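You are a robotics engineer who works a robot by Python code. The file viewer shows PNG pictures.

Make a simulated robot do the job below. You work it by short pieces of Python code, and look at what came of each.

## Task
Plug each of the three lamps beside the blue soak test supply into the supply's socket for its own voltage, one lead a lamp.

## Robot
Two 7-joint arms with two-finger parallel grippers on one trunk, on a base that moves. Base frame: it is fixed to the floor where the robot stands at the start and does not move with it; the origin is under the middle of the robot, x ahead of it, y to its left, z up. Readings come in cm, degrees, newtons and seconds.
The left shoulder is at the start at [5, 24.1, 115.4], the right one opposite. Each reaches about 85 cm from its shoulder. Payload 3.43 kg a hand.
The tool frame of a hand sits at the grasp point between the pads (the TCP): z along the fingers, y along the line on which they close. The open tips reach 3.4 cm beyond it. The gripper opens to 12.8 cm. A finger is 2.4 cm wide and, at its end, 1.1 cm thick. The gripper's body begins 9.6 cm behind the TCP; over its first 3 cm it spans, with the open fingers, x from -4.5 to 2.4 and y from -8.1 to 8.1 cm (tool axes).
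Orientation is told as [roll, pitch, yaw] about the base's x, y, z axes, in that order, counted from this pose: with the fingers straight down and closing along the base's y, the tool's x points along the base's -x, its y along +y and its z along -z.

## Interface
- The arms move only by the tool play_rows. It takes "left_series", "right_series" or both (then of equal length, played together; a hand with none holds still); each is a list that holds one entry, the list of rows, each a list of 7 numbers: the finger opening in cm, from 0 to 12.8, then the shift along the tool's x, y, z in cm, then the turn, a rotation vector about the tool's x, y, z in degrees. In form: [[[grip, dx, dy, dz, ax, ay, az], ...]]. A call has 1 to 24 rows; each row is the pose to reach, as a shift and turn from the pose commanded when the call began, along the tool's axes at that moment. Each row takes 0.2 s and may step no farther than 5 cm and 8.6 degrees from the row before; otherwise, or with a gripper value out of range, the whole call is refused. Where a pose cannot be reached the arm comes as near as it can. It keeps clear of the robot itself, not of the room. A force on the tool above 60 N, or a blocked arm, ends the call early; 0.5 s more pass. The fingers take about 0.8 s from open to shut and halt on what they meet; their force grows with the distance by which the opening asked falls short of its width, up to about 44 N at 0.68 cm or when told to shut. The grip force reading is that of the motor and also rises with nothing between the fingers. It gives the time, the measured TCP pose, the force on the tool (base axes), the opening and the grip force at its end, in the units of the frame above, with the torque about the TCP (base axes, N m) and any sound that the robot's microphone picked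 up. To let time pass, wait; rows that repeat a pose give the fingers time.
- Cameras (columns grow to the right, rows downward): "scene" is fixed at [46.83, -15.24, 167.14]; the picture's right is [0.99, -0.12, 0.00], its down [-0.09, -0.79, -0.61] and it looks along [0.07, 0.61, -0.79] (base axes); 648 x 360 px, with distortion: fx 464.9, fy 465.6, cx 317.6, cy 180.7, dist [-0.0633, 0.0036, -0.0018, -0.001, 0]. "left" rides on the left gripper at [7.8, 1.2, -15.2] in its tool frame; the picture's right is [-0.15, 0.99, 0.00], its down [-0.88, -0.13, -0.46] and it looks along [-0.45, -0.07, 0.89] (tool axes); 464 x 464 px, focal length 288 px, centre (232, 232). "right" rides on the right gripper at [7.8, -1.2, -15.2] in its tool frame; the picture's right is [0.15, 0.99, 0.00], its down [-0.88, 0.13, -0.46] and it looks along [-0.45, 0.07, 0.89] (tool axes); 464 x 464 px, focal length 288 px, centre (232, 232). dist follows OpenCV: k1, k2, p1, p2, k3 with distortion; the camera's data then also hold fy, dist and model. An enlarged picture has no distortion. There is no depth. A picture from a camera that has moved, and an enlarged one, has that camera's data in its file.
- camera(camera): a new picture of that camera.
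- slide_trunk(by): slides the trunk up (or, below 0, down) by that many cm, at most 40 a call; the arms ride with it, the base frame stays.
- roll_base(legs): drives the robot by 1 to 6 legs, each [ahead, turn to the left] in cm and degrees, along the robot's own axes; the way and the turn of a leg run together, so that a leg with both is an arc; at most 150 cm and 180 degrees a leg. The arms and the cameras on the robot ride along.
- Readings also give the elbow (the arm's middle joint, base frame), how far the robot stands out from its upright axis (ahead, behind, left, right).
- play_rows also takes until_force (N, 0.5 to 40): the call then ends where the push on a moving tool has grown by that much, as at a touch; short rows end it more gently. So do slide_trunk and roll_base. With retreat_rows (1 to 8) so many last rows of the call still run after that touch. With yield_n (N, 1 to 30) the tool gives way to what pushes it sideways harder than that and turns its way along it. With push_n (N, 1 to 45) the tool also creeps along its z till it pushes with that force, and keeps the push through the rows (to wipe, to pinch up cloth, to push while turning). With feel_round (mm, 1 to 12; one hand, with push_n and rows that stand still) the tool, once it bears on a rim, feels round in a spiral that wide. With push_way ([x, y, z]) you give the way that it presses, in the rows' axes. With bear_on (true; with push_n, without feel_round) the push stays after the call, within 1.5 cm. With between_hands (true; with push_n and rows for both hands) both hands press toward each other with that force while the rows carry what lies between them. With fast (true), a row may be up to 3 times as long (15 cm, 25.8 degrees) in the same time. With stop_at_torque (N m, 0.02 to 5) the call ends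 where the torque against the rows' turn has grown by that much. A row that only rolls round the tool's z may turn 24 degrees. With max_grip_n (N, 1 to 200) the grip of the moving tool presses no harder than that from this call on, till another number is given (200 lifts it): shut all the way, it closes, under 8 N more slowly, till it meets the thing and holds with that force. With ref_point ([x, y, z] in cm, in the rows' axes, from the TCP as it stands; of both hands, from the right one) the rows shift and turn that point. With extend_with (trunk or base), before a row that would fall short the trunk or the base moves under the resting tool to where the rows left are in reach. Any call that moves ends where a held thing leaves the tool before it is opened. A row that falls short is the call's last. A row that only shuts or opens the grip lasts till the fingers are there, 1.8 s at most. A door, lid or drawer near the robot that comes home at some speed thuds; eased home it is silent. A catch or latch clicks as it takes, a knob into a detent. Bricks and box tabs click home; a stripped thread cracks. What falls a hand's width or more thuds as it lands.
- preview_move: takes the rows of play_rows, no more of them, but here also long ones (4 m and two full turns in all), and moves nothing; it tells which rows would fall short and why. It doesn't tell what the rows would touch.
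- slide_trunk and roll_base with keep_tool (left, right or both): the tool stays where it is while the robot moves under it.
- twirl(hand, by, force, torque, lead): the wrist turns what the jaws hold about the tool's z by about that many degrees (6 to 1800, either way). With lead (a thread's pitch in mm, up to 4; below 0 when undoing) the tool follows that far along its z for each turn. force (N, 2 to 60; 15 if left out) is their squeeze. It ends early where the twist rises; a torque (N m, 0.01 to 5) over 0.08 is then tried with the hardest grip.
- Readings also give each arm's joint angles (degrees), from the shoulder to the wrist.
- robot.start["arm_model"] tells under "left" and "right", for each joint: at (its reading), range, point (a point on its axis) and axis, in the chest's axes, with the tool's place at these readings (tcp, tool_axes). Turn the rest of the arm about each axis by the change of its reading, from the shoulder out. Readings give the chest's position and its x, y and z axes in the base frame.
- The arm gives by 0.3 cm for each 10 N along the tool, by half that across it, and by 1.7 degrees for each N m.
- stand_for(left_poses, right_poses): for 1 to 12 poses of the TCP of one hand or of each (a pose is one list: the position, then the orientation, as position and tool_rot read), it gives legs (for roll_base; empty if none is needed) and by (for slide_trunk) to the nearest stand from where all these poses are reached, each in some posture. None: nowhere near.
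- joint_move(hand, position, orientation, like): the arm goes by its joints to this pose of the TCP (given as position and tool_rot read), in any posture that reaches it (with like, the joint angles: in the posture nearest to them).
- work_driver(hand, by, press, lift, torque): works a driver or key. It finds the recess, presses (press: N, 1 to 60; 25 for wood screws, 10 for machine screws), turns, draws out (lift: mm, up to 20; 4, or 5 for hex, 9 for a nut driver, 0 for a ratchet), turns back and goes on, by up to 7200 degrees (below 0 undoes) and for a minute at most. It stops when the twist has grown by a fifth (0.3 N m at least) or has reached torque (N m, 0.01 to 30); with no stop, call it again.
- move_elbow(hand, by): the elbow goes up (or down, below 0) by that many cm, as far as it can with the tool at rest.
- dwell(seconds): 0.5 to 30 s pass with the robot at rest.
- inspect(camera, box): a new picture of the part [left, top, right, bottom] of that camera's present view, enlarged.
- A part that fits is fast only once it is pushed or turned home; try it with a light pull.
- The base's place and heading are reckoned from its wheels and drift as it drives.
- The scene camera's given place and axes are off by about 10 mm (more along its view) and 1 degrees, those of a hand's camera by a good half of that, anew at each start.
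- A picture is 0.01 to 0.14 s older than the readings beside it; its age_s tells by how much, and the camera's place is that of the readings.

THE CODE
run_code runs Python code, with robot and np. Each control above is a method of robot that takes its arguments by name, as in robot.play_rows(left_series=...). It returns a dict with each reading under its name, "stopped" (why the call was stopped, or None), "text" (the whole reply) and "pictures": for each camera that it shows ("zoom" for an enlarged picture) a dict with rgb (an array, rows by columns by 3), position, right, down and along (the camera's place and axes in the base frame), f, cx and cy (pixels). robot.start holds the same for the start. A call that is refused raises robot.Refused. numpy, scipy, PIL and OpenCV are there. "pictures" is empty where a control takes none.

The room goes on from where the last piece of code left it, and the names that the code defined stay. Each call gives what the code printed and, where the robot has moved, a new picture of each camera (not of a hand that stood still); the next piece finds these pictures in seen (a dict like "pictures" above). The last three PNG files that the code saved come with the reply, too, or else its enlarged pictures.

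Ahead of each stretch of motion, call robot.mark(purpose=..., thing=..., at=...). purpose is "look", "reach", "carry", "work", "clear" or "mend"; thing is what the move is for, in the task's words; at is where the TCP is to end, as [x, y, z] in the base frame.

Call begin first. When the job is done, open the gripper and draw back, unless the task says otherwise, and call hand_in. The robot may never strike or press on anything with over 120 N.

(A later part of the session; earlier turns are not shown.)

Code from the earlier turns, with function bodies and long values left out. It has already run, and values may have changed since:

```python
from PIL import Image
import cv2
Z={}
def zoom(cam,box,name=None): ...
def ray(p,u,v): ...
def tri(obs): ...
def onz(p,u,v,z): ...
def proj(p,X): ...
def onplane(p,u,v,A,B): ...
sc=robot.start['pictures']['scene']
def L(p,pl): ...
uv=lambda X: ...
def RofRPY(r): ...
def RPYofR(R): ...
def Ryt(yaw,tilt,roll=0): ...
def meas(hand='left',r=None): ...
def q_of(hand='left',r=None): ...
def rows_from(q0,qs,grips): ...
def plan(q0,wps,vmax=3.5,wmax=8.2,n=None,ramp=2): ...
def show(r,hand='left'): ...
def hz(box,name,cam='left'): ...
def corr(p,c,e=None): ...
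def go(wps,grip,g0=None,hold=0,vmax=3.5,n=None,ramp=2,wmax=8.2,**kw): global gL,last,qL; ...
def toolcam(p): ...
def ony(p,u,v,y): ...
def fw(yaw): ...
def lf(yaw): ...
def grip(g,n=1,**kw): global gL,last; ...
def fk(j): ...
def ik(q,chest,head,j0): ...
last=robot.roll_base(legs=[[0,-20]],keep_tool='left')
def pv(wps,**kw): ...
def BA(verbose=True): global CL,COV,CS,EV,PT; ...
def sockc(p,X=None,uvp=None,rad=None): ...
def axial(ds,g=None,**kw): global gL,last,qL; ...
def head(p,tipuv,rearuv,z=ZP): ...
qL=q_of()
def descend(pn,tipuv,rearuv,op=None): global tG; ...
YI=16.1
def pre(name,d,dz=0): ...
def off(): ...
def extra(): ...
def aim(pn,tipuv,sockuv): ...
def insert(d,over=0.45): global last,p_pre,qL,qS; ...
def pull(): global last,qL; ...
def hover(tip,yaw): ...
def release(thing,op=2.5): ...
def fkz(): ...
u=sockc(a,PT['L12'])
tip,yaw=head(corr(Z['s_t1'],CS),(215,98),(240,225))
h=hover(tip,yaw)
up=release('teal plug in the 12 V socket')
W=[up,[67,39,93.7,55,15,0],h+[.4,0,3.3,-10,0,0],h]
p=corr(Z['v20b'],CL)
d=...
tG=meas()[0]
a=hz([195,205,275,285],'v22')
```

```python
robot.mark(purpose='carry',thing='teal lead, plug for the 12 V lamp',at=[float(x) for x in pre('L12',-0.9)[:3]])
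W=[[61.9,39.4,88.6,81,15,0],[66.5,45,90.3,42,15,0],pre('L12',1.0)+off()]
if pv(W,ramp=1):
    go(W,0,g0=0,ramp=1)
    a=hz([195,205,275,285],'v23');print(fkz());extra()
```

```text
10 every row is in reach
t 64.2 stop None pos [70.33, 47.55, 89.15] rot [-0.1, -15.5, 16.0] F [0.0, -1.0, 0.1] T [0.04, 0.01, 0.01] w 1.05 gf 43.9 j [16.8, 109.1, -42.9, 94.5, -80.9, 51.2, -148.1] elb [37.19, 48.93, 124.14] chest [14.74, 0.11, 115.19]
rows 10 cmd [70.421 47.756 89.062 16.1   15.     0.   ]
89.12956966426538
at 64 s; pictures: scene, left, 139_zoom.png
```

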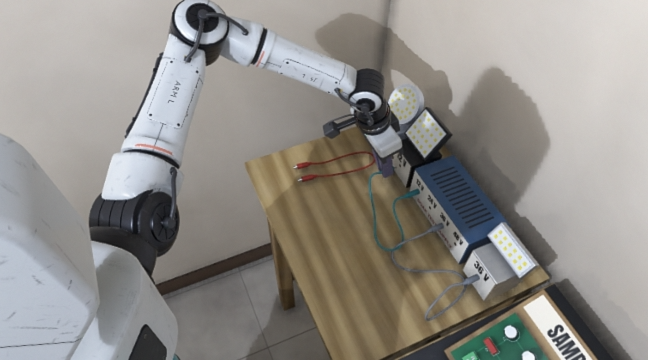

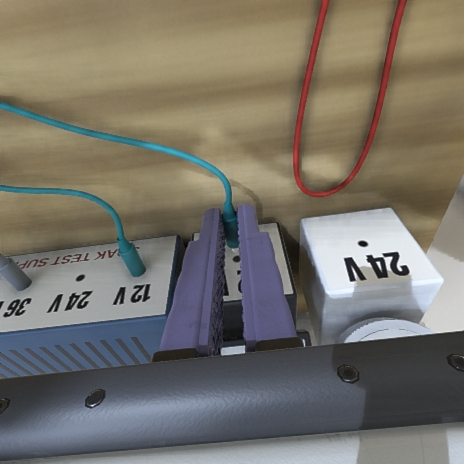

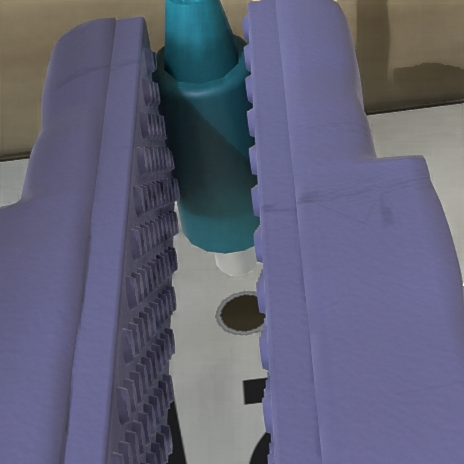

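```python
a=hz([295,190,445,340],'v23b');u=sockc(a,PT['L24']);print(u,onz(corr(a,CL),*u,86.1))
d=aim('v23',(236,266),(244.5,313))
robot.mark(purpose='work',thing='teal plug into the 12 V lamp',at=[float(x) for x in pre('L12',-0.9)[:3]])
insert(d)
if 'snap' in last['text']: pull()
a=hz([195,205,275,285],'v24')
c=zoom('scene',[282,150,354,198],'s_r')
```

```text
[209.917 165.91 ] [72.038 58.164 86.1  ]
pin f 3.56 gap 1.01 lat -0.01 dz -0.09 sock [74.707 48.874 86.102]
t 66.7 stop None pos [72.08, 47.98, 89.01] rot [0.3, -14.2, 16.2] F [-9.5, -3.3, 2.2] T [-0.06, 0.22, -0.01] w 1.05 gf 43.4 j [14.7, 103.5, -35.9, 88.1, -83.0, 57.7, -150.5] elb [38.41, 49.37, 121.34] chest [14.48, 0.14, 115.12]
depth 0.79 Fax -10.0
at 67 s; pictures: scene, left, 141_zoom.png, 143_zoom.png, 144_zoom.png
```

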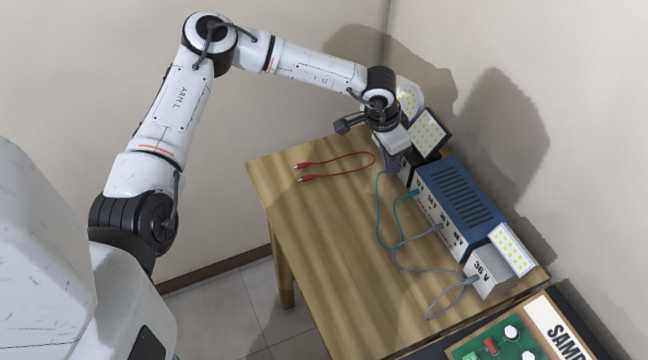

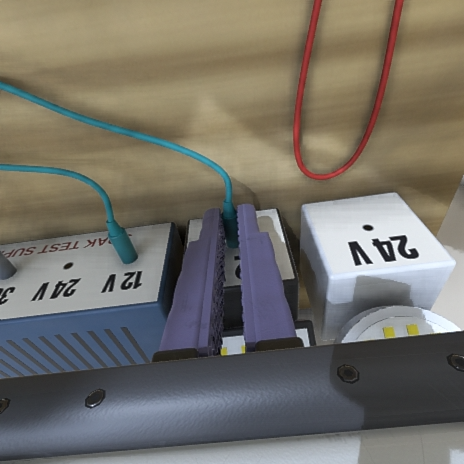

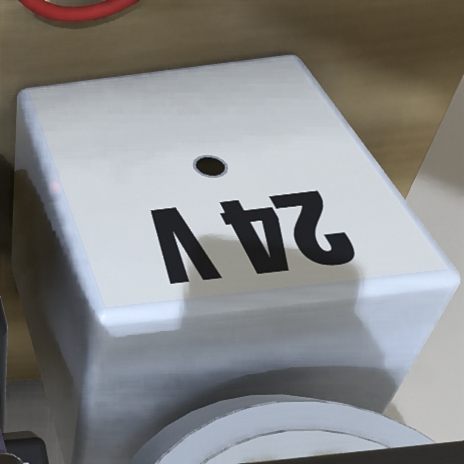

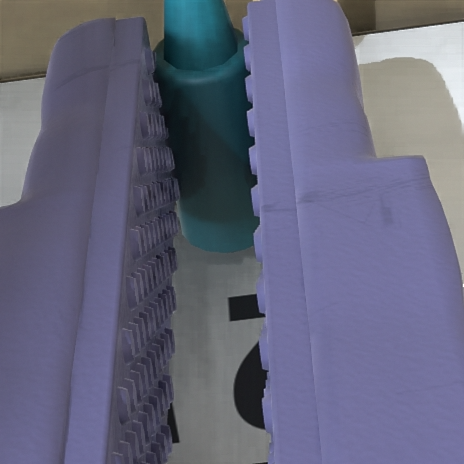

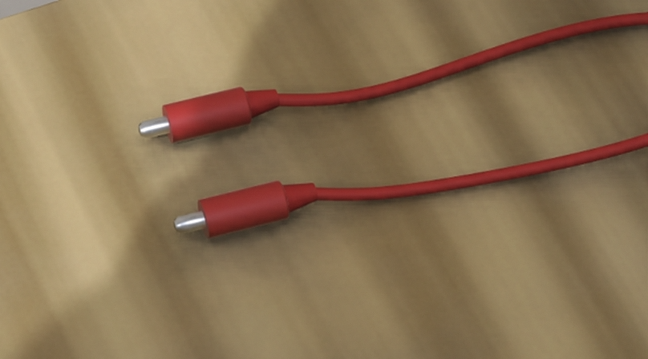

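```python
t0=meas()[0]
qs=[np.r_[qL[:3]+s*fw(YI),qL[3:]] for s in (.15,.3,.42,.42,.42)]
last=robot.play_rows(left_series=[rows_from(qL,qs,[0]*5)]);qL=qs[-1].copy();show(last);extra()
print((meas()[0]-t0)@fw(YI))
a=hz([195,205,275,285],'v25')
```

```text
t 67.8 stop None pos [72.37, 48.03, 89.16] rot [0.3, -13.8, 16.0] F [-15.1, -4.3, 2.8] T [-0.14, 0.32, -0.03] w 1.05 gf 44.1 j [14.4, 102.5, -34.7, 87.1, -83.3, 59.1, -151.0] elb [38.67, 49.8, 121.14] chest [14.43, 0.12, 115.12]
  > heard: snap
0.29249168737082837
at 68 s; pictures: scene, 147_zoom.png
```

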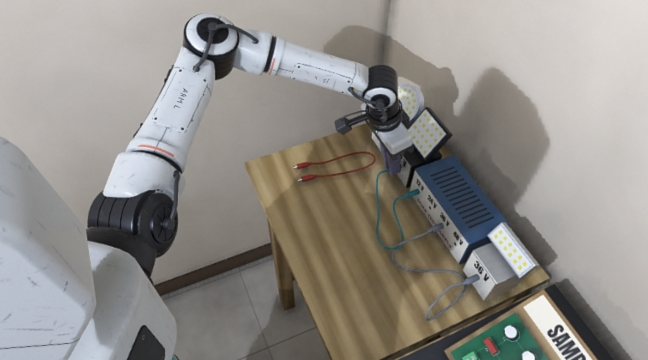

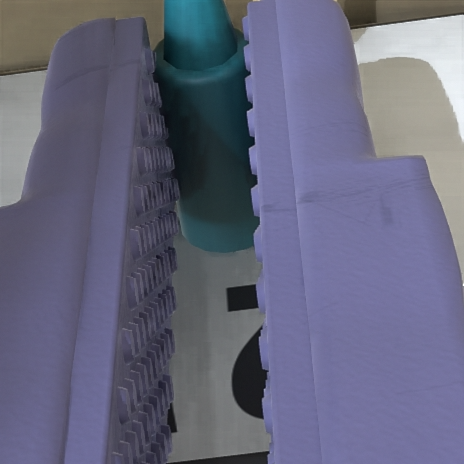

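```python
pull()
a=hz([195,205,275,285],'v26')
p=corr(robot.camera(camera='left')['pictures']['left'],CL)
for z in (84,85,86): print([( round((X-PT['S24'])@fw(YI),1),round((X-PT['S24'])@lf(YI),1)) for X in (onz(p,5,168,z),onz(p,50,169,z),onz(p,90,181,z))])
tip,yaw=head(corr(Z['s_r'],CS),(139,129),(278,98))
head(corr(Z['s_r'],CS),(175,225),(315,191))
```

```text
t 68.7 stop None pos [72.25, 48.06, 88.9] rot [0.2, -15.1, 15.9] F [3.8, 0.9, -3.5] T [-0.04, 0.04, 0.02] w 1.05 gf 44.1 j [15.0, 104.7, -37.4, 89.3, -82.8, 55.7, -149.8] elb [38.24, 49.32, 121.96] chest [14.76, 0.15, 115.12]
moved -0.11 Fax 3.9
[(np.float64(-7.3), np.float64(-1.1)), (np.float64(-6.8), np.float64(1.7)), (np.float64(-5.5), np.float64(3.8))]
[(np.float64(-7.7), np.float64(-0.2)), (np.float64(-7.2), np.float64(2.4)), (np.float64(-6.0), np.float64(4.3))]
[(np.float64(-8.1), np.float64(0.6)), (np.float64(-7.7), np.float64(3.1)), (np.float64(-6.6), np.float64(4.9))]
tip [50.894 54.315 82.73 ] len 4.54 yaw 188.6
tip [51.598 50.357 82.73 ] len 4.51 yaw 189.5
at 69 s; pictures: scene, 150_zoom.png
```

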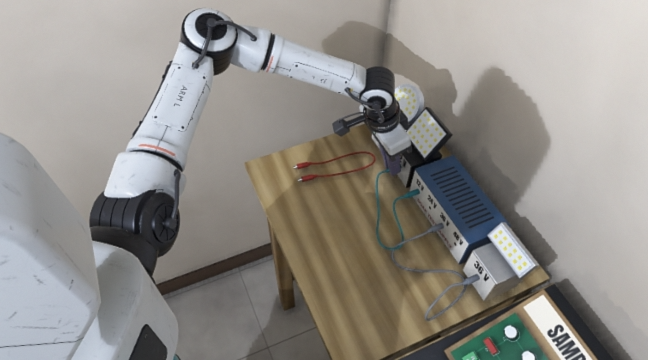

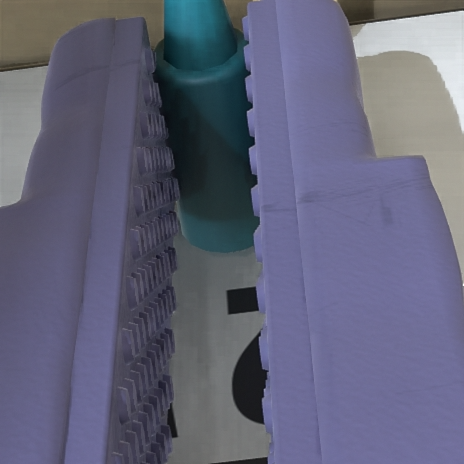

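```python
h=hover(tip,yaw)
up=qL.copy();up[:3]+=-1.2*fw(YI)+[0,0,4];up[4:]=[15,0]
W=[up,[60,51,95.5,95,15,0],h+[.5,-.2,4,-12,0,0],h]
if pv(W,ramp=1,wmax=8.45):
    release('teal plug in the 12 V lamp')
    robot.mark(purpose='reach',thing='red lead, first plug',at=[float(h[0]),float(h[1]),85.7])
    go(W,2.9,ramp=1,wmax=8.45);extra()
    a=hz([190,170,290,270],'v27')
```

```text
23 every row is in reach
t 69.9 stop None pos [72.23, 48.11, 88.96] rot [0.2, -14.8, 16.1] F [-1.1, -0.8, 0.7] T [0.01, -0.01, -0.01] w 2.56 gf 0.1 j [15.0, 104.5, -37.3, 89.0, -82.6, 56.0, -150.2] elb [38.24, 49.32, 121.96] chest [14.65, 0.05, 115.21]
t 75.0 stop None pos [54.4, 54.55, 87.6] rot [0.2, -14.8, -171.5] F [0.6, -0.7, -0.7] T [0.02, -0.03, 0.06] w 2.86 gf 0.1 j [-1.0, 120.2, -54.5, 85.3, -44.0, 62.5, -9.4] elb [38.88, 46.33, 129.44] chest [14.63, 0.05, 115.2]
rows 23 cmd [ 54.378  54.688  87.6   188.562  15.      0.   ]
at 75 s; pictures: scene, left, 156_zoom.png
```

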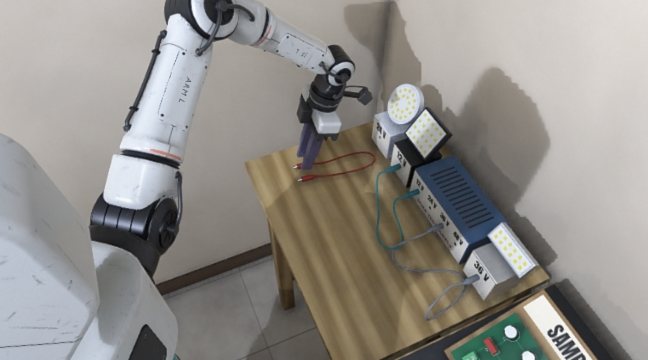

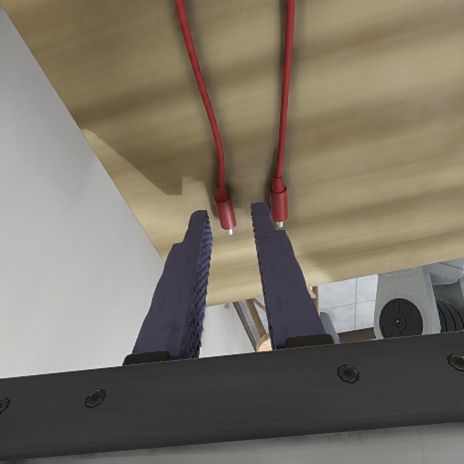

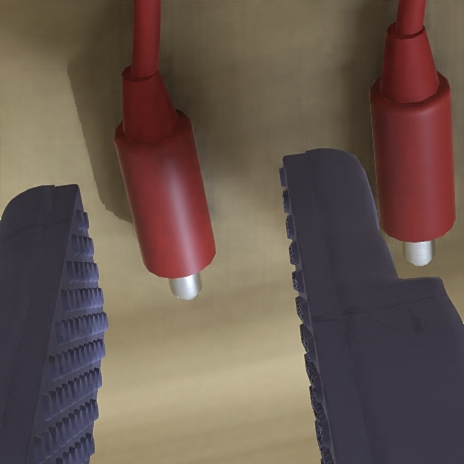

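```python
descend('v27',(187,292),(140,73))
grip(0);tG=meas()[0];print(fkz());tG[2]=(tG[2]+fkz())/2
a=hz([195,205,275,285],'v28')
```

```text
tip [50.989 54.301 82.73 ] len 4.49 yaw 189.8
corr [ 0.063  0.202 -1.92   1.345  0.     0.   ]
t 76.3 stop None pos [54.37, 54.69, 85.78] rot [0.0, -14.7, -170.3] F [0.0, -0.3, 0.6] T [-0.01, 0.03, 0.0] w 2.86 gf 0.1 j [-2.4, 117.6, -54.0, 83.8, -44.8, 61.2, -8.3] elb [39.34, 46.94, 127.99] chest [14.64, 0.05, 115.2]
rows 5 cmd [ 54.441  54.89   85.68  189.907  15.      0.   ]
t 77.1 stop None pos [54.38, 54.7, 85.79] rot [0.0, -14.7, -170.3] F [-0.8, -0.2, 1.1] T [0.02, -0.04, 0.01] w 1.05 gf 44.0 j [-2.4, 117.6, -54.0, 83.8, -44.8, 61.2, -8.3] elb [39.34, 46.94, 127.99] chest [14.64, 0.05, 115.2]
85.75882670561052
at 77 s; pictures: scene, left, 160_zoom.png
```

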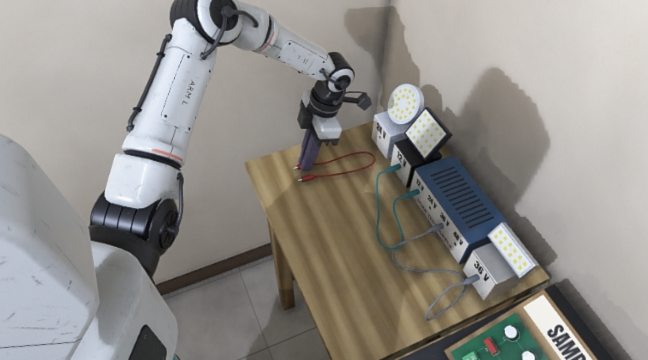

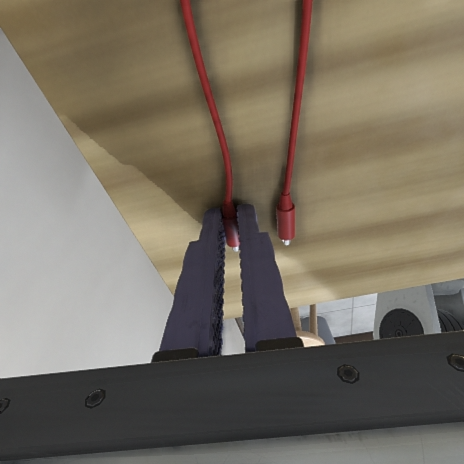

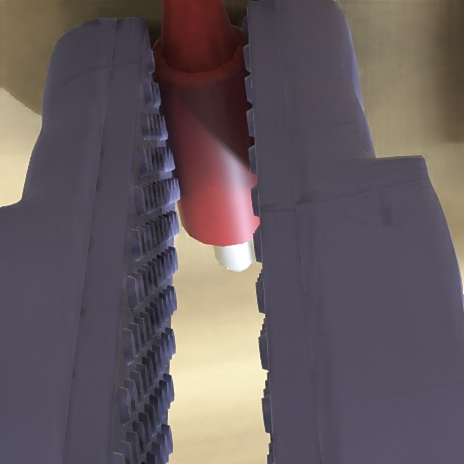

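```python
robot.mark(purpose='carry',thing='red lead, plug for the 24 V socket of the supply',at=[float(x) for x in pre('S24',-0.9)[:3]])
W=[[55.3,54.3,90.5,180,15,0],[62,46,95.5,105,15,0],[69.5,37,94.8,45,15,0],pre('S24',1.1,3.3)+off()]
if pv(W,ramp=1,wmax=8.4):
    go(W,0,g0=0,ramp=1,wmax=8.4);extra()
    a=hz([120,120,360,360],'v29')
    c=zoom('scene',[285,135,445,255])
```

```text
23 every row is in reach
t 82.3 stop None pos [73.78, 35.27, 92.43] rot [0.0, -15.5, 16.4] F [-0.2, 0.0, 1.0] T [-0.04, 0.01, 0.04] w 1.04 gf 44.1 j [-16.1, 114.7, -4.3, 101.0, -82.2, 55.5, -127.6] elb [42.4, 45.57, 127.1] chest [14.72, 0.05, 115.12]
rows 23 cmd [73.832 35.48  92.369 16.1   15.     0.   ]
at 82 s; pictures: scene, left, 164_zoom.png, 165_zoom.png
```

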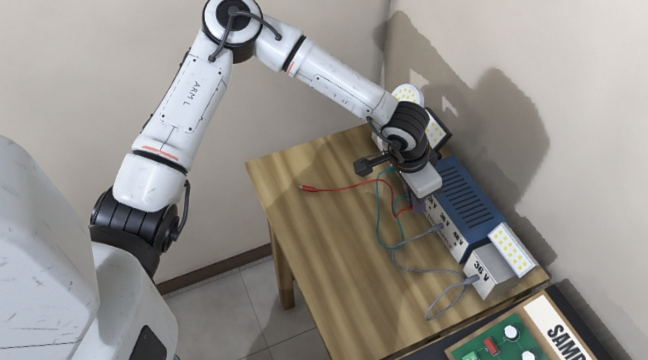

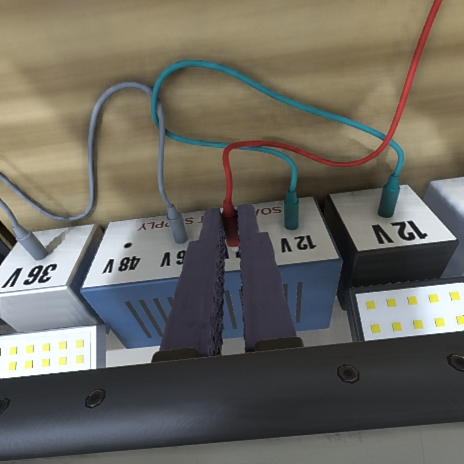

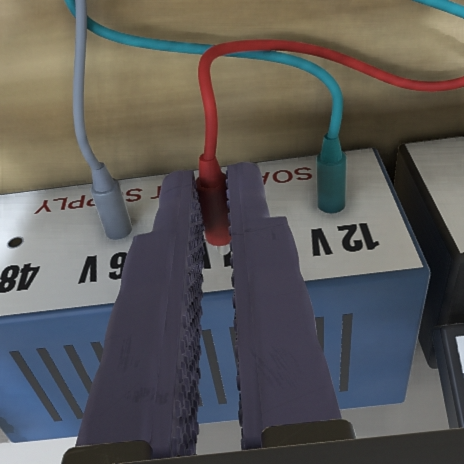

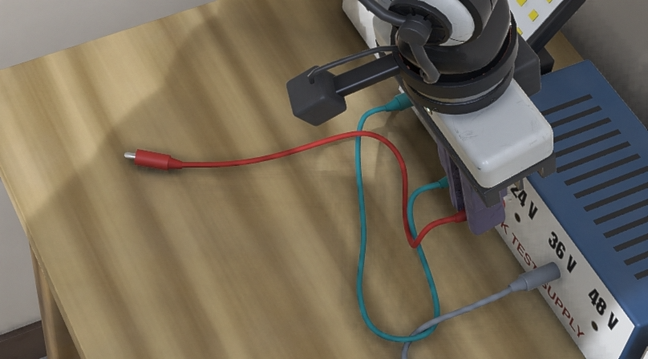

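```python
q=qL.copy();q[2]+=tG[2]+3.37-(meas()[0][2]+fkz())/2;q[:3]+=0.3*fw(YI)
go([q],0,g0=0,n=4,ramp=1,until_force=5);extra();print(fkz())
a=hz([195,205,275,285],'v30')
```

```text
t 84.1 stop None pos [74.14, 35.4, 88.98] rot [-0.1, -15.4, 16.1] F [-0.6, -0.6, -0.6] T [-0.02, -0.05, -0.01] w 1.04 gf 43.4 j [-23.5, 113.6, -1.8, 99.8, -84.8, 51.3, -126.1] elb [44.14, 45.21, 125.85] chest [14.71, 0.06, 115.12]
rows 4 cmd [74.12  35.563 89.032 16.1   15.     0.   ]
89.14586920034462
at 84 s; pictures: scene, left, 168_zoom.png
```

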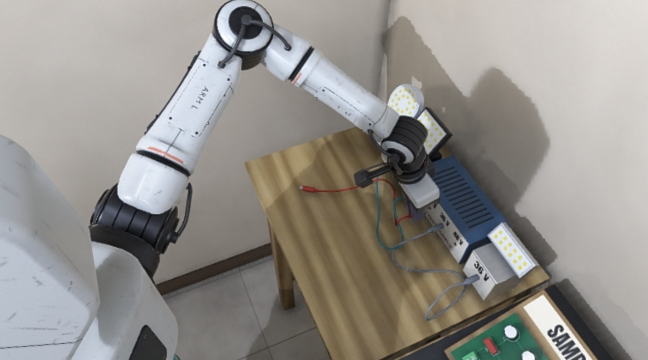

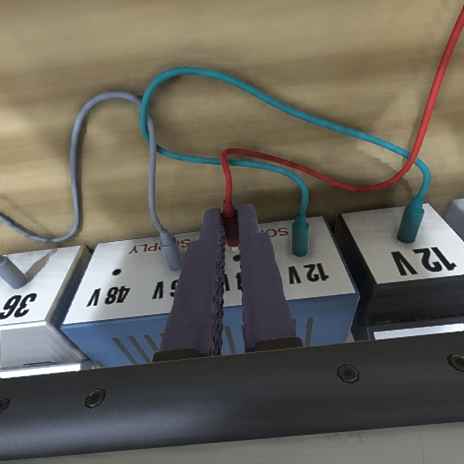

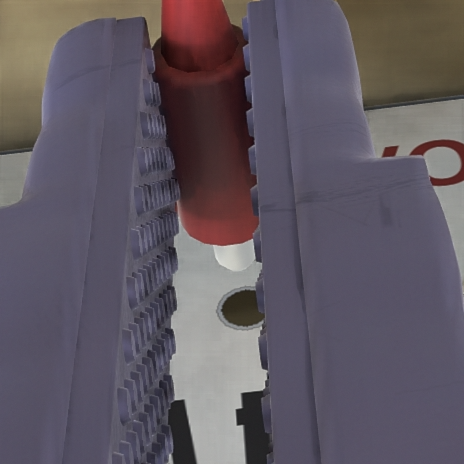

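```python
d=aim('v30',(235,261),(245,307.5));d[2]-=0.04
robot.mark(purpose='work',thing='red plug into the 24 V socket of the supply',at=[float(x) for x in pre('S24',-0.9)[:3]])
insert(d,over=0.65)
if 'snap' in last['text']: pull()
a=hz([195,205,275,285],'v31')
c=zoom('scene',[282,164,354,212],'s_rB')
```

```text
pin f 3.51 gap 0.79 lat 0.03 dz 0.12 sock [78.299 36.495 86.051]
t 86.7 stop None pos [75.9, 35.94, 89.19] rot [0.1, -14.6, 16.1] F [-10.9, -2.7, 1.8] T [-0.05, 0.22, 0.03] w 1.04 gf 44.4 j [-30.3, 114.7, 4.0, 93.7, -80.5, 51.8, -130.9] elb [45.41, 44.26, 125.3] chest [14.55, 0.07, 115.09]
  > heard: snap
depth 1.05 Fax -11.2
t 87.5 stop None pos [75.86, 35.95, 89.13] rot [-0.1, -15.6, 16.0] F [3.4, 0.8, -1.8] T [0.03, -0.06, 0.0] w 1.04 gf 43.9 j [-28.4, 114.3, 2.3, 95.4, -82.6, 51.0, -129.2] elb [45.04, 44.68, 125.34] chest [14.76, 0.14, 115.01]
moved -0.04 Fax 3.5
at 88 s; pictures: scene, left, 172_zoom.png, 173_zoom.png
```

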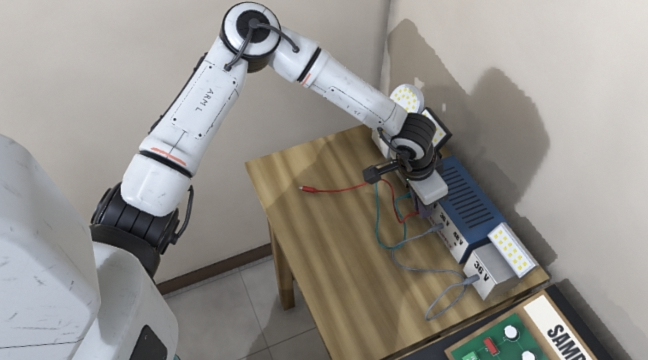

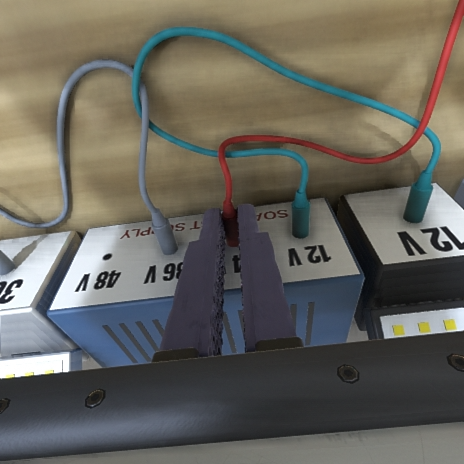

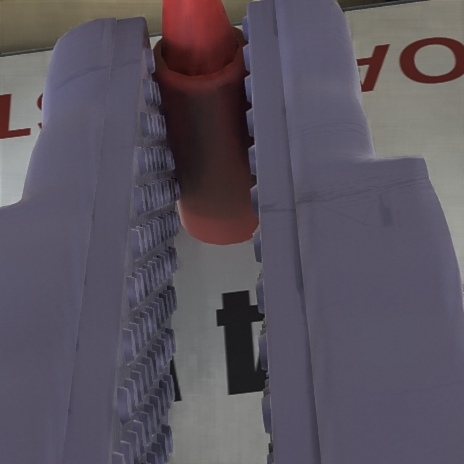

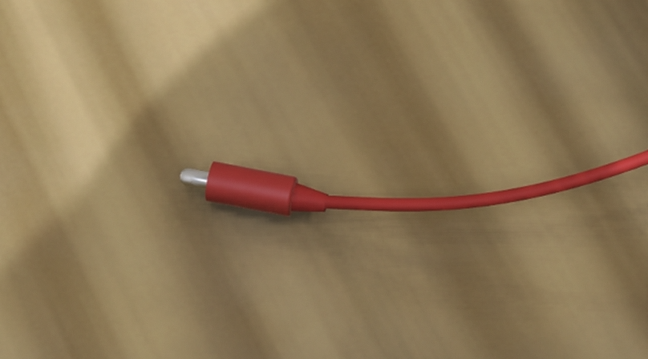

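```python
tip,yaw=head(corr(Z['s_rB'],CS),(180,176),(328,202))
h=hover(tip,yaw)
up=qL.copy();up[:3]+=-1.2*fw(YI)+[0,0,5.5];up[4:]=[15,0]
W=[up,[63,43,97,90,15,0],h+[.5,-.2,4,-12,0,0],h]
if pv(W,ramp=1,wmax=8.3):
    release('red plug in the 24 V socket',2.1)
    robot.mark(purpose='reach',thing='red lead, second plug',at=[float(h[0]),float(h[1]),85.7])
    go(W,3.0,ramp=1,wmax=8.3);extra()
    a=hz([190,170,290,270],'v32')
```

```text
tip [51.515 48.21  82.73 ] len 4.6 yaw 159.9
21 every row is in reach
t 88.7 stop None pos [75.86, 35.96, 89.12] rot [-0.1, -15.7, 16.0] F [-0.6, 0.9, 0.1] T [-0.02, -0.01, -0.01] w 2.13 gf 0.0 j [-28.6, 114.3, 2.4, 95.3, -82.5, 50.9, -129.2] elb [44.96, 44.33, 125.21] chest [14.71, 0.12, 115.01]
t 93.3 stop None pos [54.6, 46.73, 87.53] rot [0.2, -15.0, 160.1] F [0.7, -0.7, -0.2] T [0.02, 0.01, 0.02] w 3.04 gf 0.1 j [-1.7, 124.1, -44.8, 104.1, -59.3, 58.3, -11.9] elb [38.84, 44.92, 131.27] chest [14.71, 0.13, 114.97]
rows 21 cmd [ 54.751  46.869  87.6   159.944  15.      0.   ]
at 93 s; pictures: scene, left, 178_zoom.png
```

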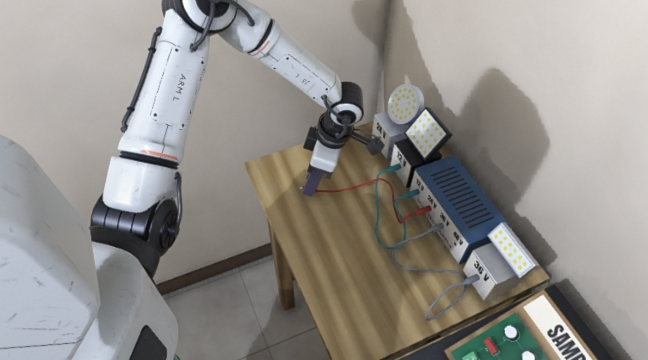

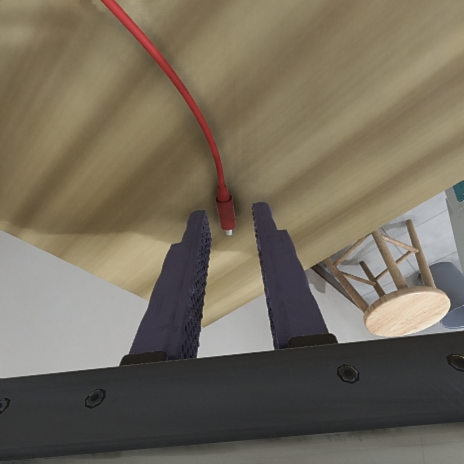

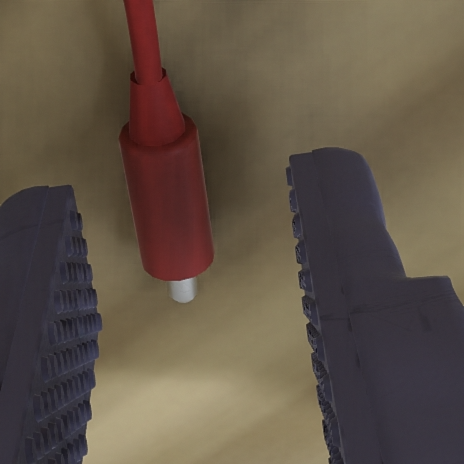

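```python
ps=corr(Z['s_rB'],CS);ph=corr(Z['v32'],CL)
print(tri([(ps,180,176),(ph,184,295)]),tri([(ps,328,202),(ph,148,78)]))
ps=corr(Z['s_r'],CS);ph=corr(Z['v27'],CL)
print(tri([(ps,139,129),(ph,187,292)]),tri([(ps,278,98),(ph,140,74)]))
PT['L24']=np.array([72.13,58.1,86.1])
W=[qL+[.8,1,3,-10,0,0],[61,53,92.5,80,15,0],pre('L24',3,1)+[0,0,0,12,0,0],pre('L24',1.0),pre('L24',-1.8)]
pv(W,ramp=1)
```

```text
(array([51.513, 48.401, 82.541]), [0.04, 0.04]) (array([55.817, 46.74 , 82.675]), [0.06, 0.06])
(array([50.915, 54.319, 82.685]), [0.03, 0.03]) (array([55.378, 55.056, 82.677]), [0.02, 0.02])
20 every row is in reach
at 93 s; pictures: scene
```

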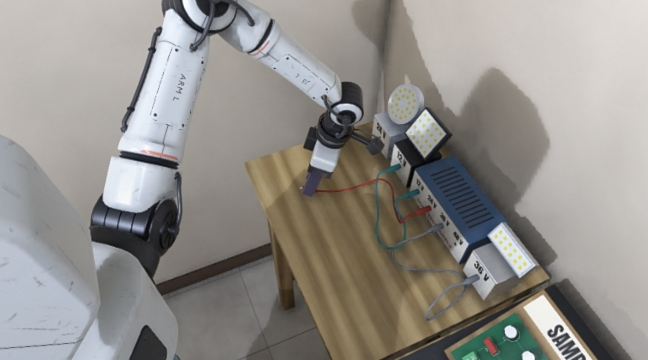

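```python
descend('v32',(184,298),(148,78))
grip(0);tG=meas()[0];print(fkz()-115.23+last['chest position'][2])
a=hz([195,205,275,285],'v33')
if 0.95<last['left_gripper_width']<1.25:
    tG[2]=(tG[2]+fkz()-115.23+last['chest position'][2])/2
    robot.mark(purpose='carry',thing='red lead, plug for the 24 V lamp',at=[float(x) for x in pre('L24',-0.9)[:3]])
    W=[qL+[.8,1,3.5,-10,0,0],[60.5,52.5,92,85,15,0],pre('L24',3.2,1)+[0,0,0,16,0,0],pre('L24',1.0,.05)+off()]
    if pv(W,ramp=1):
        go(W,0,g0=0,ramp=1);extra();print(fkz()-115.23+last['chest position'][2])
        a=hz([195,205,275,285],'v34')
```

```text
tip [51.573 48.4   82.73 ] len 4.53 yaw 159.0
corr [ 0.188  0.277 -1.85  -1.076  0.     0.   ]
t 94.8 stop None pos [54.97, 46.98, 85.72] rot [0.2, -14.9, 158.9] F [0.9, 0.4, 0.3] T [-0.01, 0.03, 0.0] w 3.04 gf 0.0 j [-3.8, 121.6, -44.0, 103.0, -61.5, 56.8, -11.8] elb [39.62, 45.24, 130.01] chest [14.71, 0.12, 114.97]
rows 5 cmd [ 54.939  47.145  85.75  158.868  15.      0.   ]
t 95.8 stop None pos [54.96, 46.99, 85.72] rot [0.2, -14.9, 158.9] F [-0.7, -0.4, 0.1] T [0.04, 0.01, 0.0] w 1.06 gf 44.0 j [-3.8, 121.6, -44.0, 103.0, -61.5, 56.8, -11.8] elb [39.62, 45.24, 130.01] chest [14.71, 0.12, 114.97]
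85.64516729771665
19 every row is in reach
t 100.1 stop None pos [67.73, 56.86, 89.0] rot [0.1, -15.7, 16.2] F [0.9, -0.4, -1.0] T [0.01, -0.01, 0.01] w 1.06 gf 43.4 j [29.3, 111.1, -60.1, 83.7, -70.1, 49.6, -168.4] elb [34.42, 50.03, 124.0] chest [14.69, -0.01, 115.09]
rows 19 cmd [67.706 57.06  89.098 16.1   15.     0.   ]
89.17416645019662
at 100 s; pictures: scene, left, 184_zoom.png, 187_zoom.png
```

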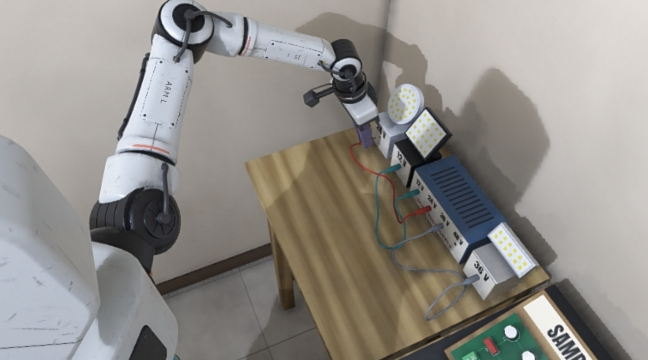

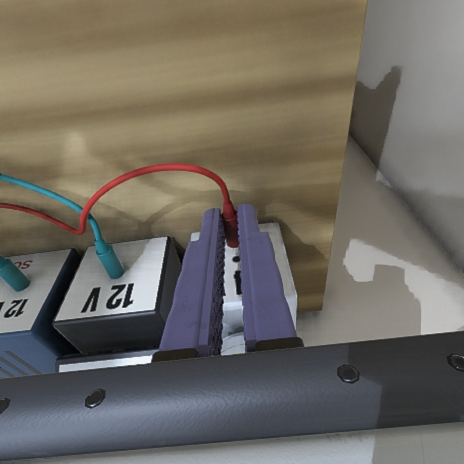

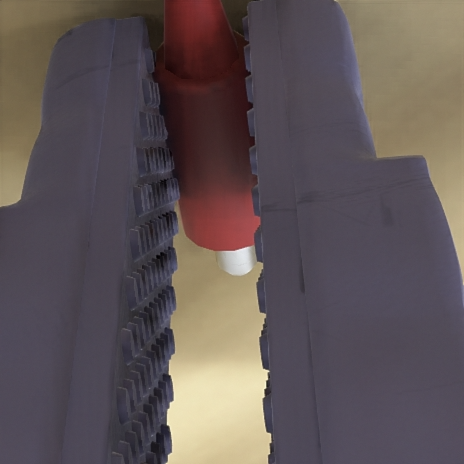

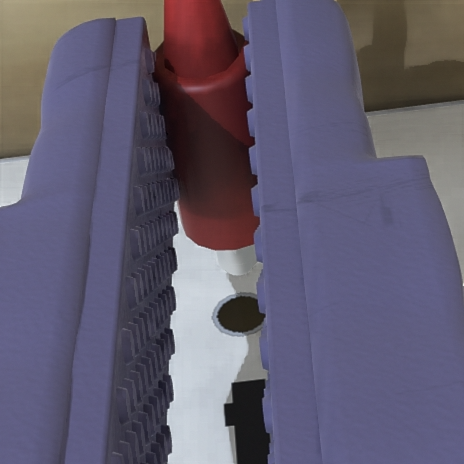

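```python
d=aim('v34',(236.5,265),(241,314))
if pv([np.r_[qL[:3]+d+1.9*fw(YI),qL[3:]]],n=6):
    robot.mark(purpose='work',thing='red plug into the 24 V lamp',at=[float(x) for x in pre('L24',-0.9)[:3]])
    insert(d,over=0.65)
    if 'snap' in last['text']: pull()
    a=hz([195,205,275,285],'v35')
```

```text
pin f 3.57 gap 0.93 lat -0.05 dz 0.03 sock [72.047 58.12  86.073]
6 every row is in reach
t 102.6 stop None pos [69.6, 57.32, 89.13] rot [0.2, -14.3, 16.0] F [-8.1, -3.9, 0.8] T [-0.15, 0.22, -0.09] w 1.06 gf 44.1 j [28.1, 105.9, -54.5, 76.6, -71.8, 55.5, -170.4] elb [36.29, 50.15, 121.59] chest [14.6, 0.14, 115.12]
  > heard: snap
depth 0.99 Fax -8.9
t 103.5 stop None pos [69.57, 57.3, 89.08] rot [0.1, -15.2, 16.1] F [3.3, 0.4, -1.9] T [-0.01, -0.02, -0.03] w 1.06 gf 44.0 j [28.3, 107.0, -55.8, 78.1, -71.5, 53.6, -169.9] elb [35.88, 50.24, 122.32] chest [14.73, 0.14, 115.1]
moved -0.03 Fax 3.3
at 104 s; pictures: scene, left, 192_zoom.png
```

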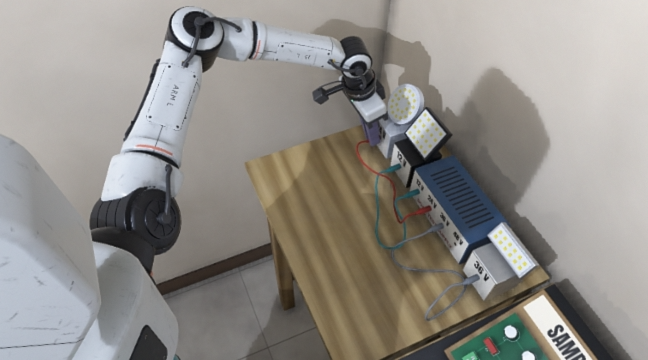

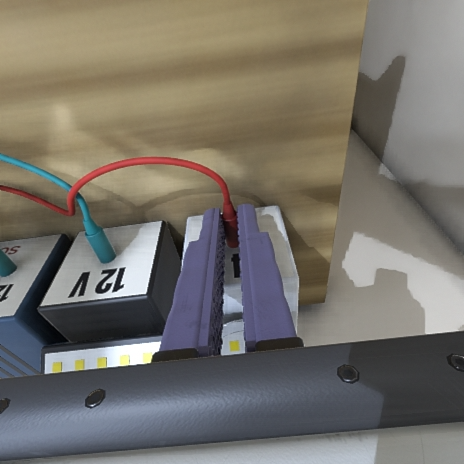

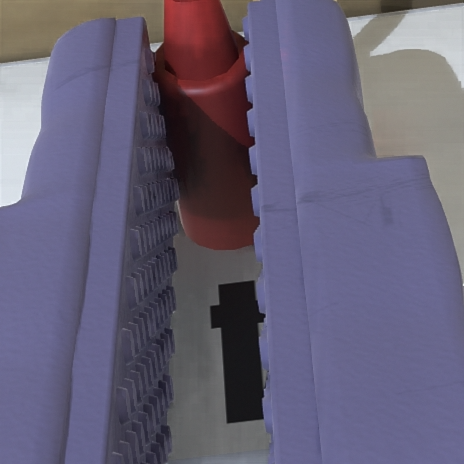

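```python
up=qL.copy();up[:3]+=-1.5*fw(YI)+[0,0,6];up[4:]=[15,0]
W=[up,[55,42,106,16.1,10,0]]
if pv(W):
    release('red plug in the 24 V lamp')
    robot.mark(purpose='clear',thing='lamps and supply',at=[55,42,106])
    go(W,12.8);extra()
a=zoom('scene',[345,115,445,205])
b=zoom('scene',[365,175,485,265])
c=zoom('scene',[400,240,530,330])
```

```text
11 every row is in reach
t 104.3 stop None pos [69.44, 57.37, 89.19] rot [0.1, -15.2, 16.1] F [-0.4, -0.3, 0.0] T [0.01, 0.0, 0.01] w 2.47 gf 0.1 j [28.4, 107.2, -55.9, 78.2, -71.3, 53.5, -169.9] elb [35.9, 50.34, 122.35] chest [14.69, 0.13, 115.11]
t 107.1 stop None pos [54.93, 41.85, 106.02] rot [0.0, -10.4, 16.3] F [1.3, 0.0, 0.7] T [0.0, 0.02, 0.01] w 12.76 gf 0.0 j [52.7, 133.1, -45.5, 121.2, -67.3, 81.1, -145.1] elb [21.96, 48.4, 128.49] chest [14.69, 0.13, 115.15]
rows 11 cmd [ 55.   42.  106.   16.1  10.    0. ]
at 107 s; pictures: scene, left, 197_zoom.png, 198_zoom.png, 199_zoom.png
```

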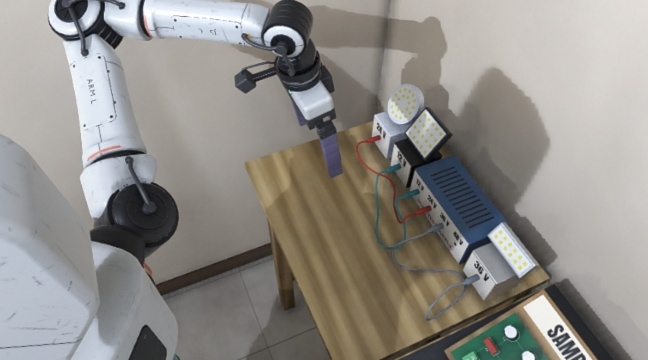

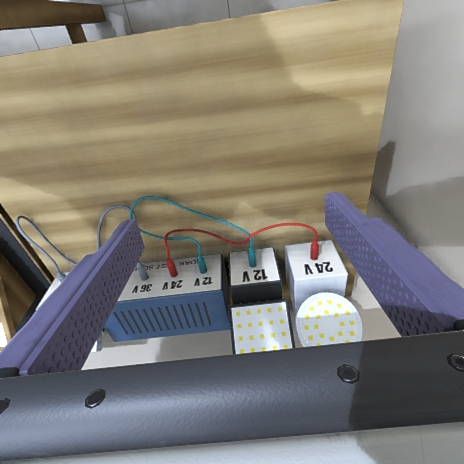

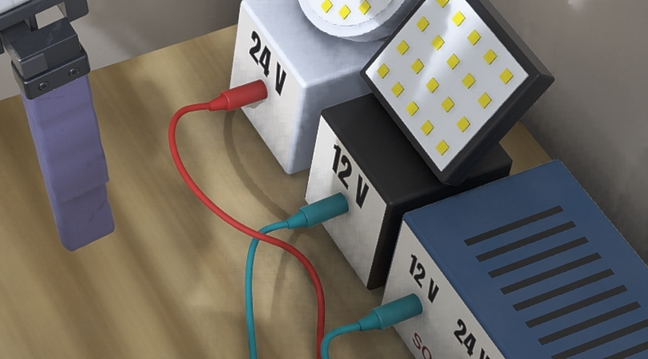

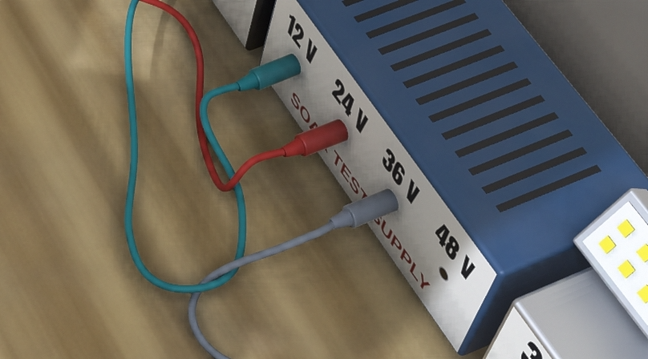

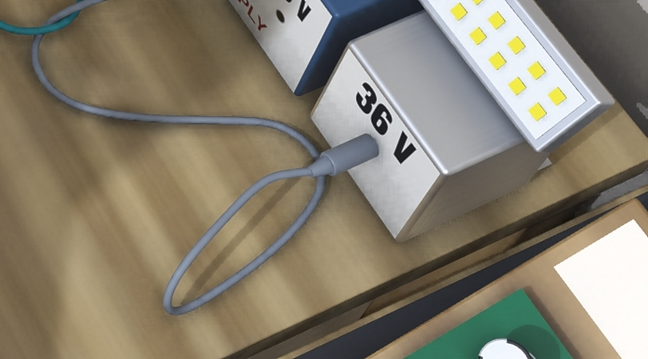

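```python
for n,p,uvp in [('L24',a,(209,107)),('L12',a,(286,224)),('S12',b,(235,87)),('S24',b,(283,152)),('S36',b,(334,222)),('L36',c,(313,170))]:
    q=corr(p,CS);s=np.linspace(2,6,401);e=[np.linalg.norm(proj(q,PT[n]-x*fw(YI))-uvp) for x in s]
    print(n,'stands out',round(s[np.argmin(e)],2),'(3.6 = flush)','px off',round(min(e),1))
```

```text
L24 stands out 3.57 (3.6 = flush) px off 1.5
L12 stands out 3.73 (3.6 = flush) px off 1.9
S12 stands out 3.74 (3.6 = flush) px off 0.7
S24 stands out 3.58 (3.6 = flush) px off 0.7
S36 stands out 3.42 (3.6 = flush) px off 0.8
L36 stands out 3.42 (3.6 = flush) px off 0.3
at 107 s; pictures: none, as the robot has not moved
```

```python
ims=[]
for n in ['L24','L12','S12','S24','S36','L36']:
    u=proj(corr(sc,CS),PT[n]-1.8*fw(YI))
    p=zoom('scene',[int(u[0]-36),int(u[1]-20),int(u[0]+36),int(u[1]+20)]);q=corr(p,CS)
    im=np.array(p['rgb']).astype(np.uint8).copy()
    for x in (0,2.6,3.6):
        w=proj(q,PT[n]-x*fw(YI));cv2.circle(im,(int(round(w[0])),int(round(w[1]))),2,(255,255,0),-1)
    im=cv2.resize(im[105:255,214:434],None,fx=2,fy=2,interpolation=cv2.INTER_CUBIC);cv2.putText(im,n,(5,25),0,.8,(255,255,255),2);ims.append(im)
Image.fromarray(np.vstack([np.hstack(ims[:3]),np.hstack(ims[3:])])).save('final.png')
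```

```text
at 107 s; pictures: final.png
```

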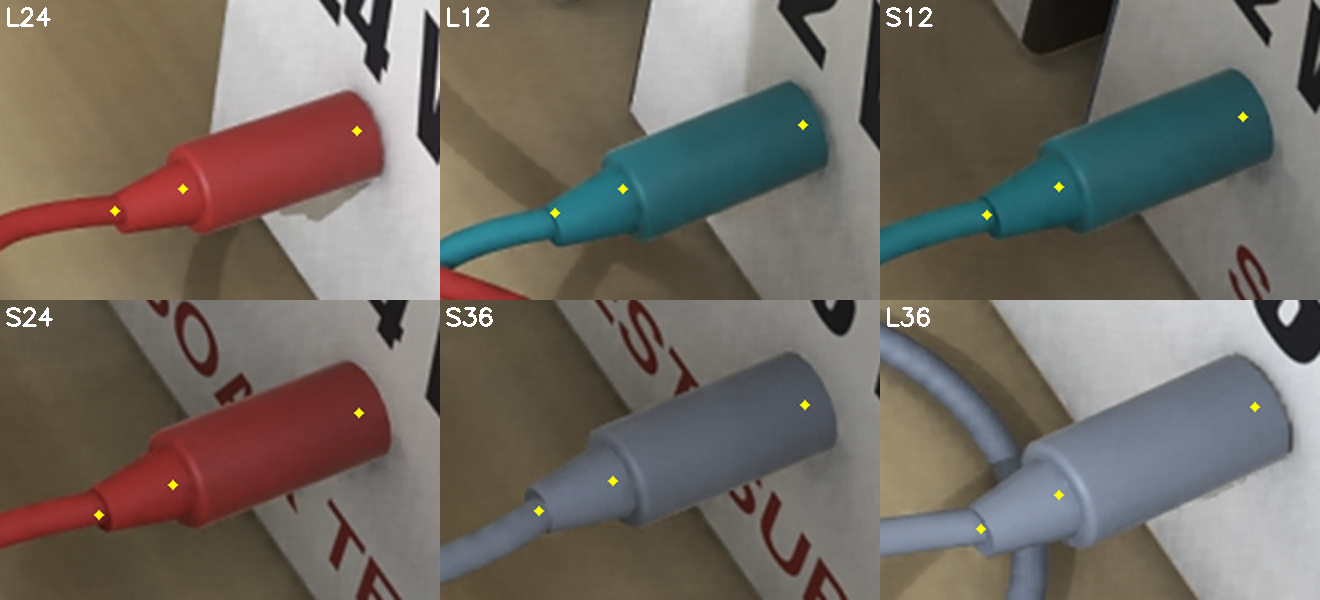

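Request:
hand_in()

```text
Handed in.
```

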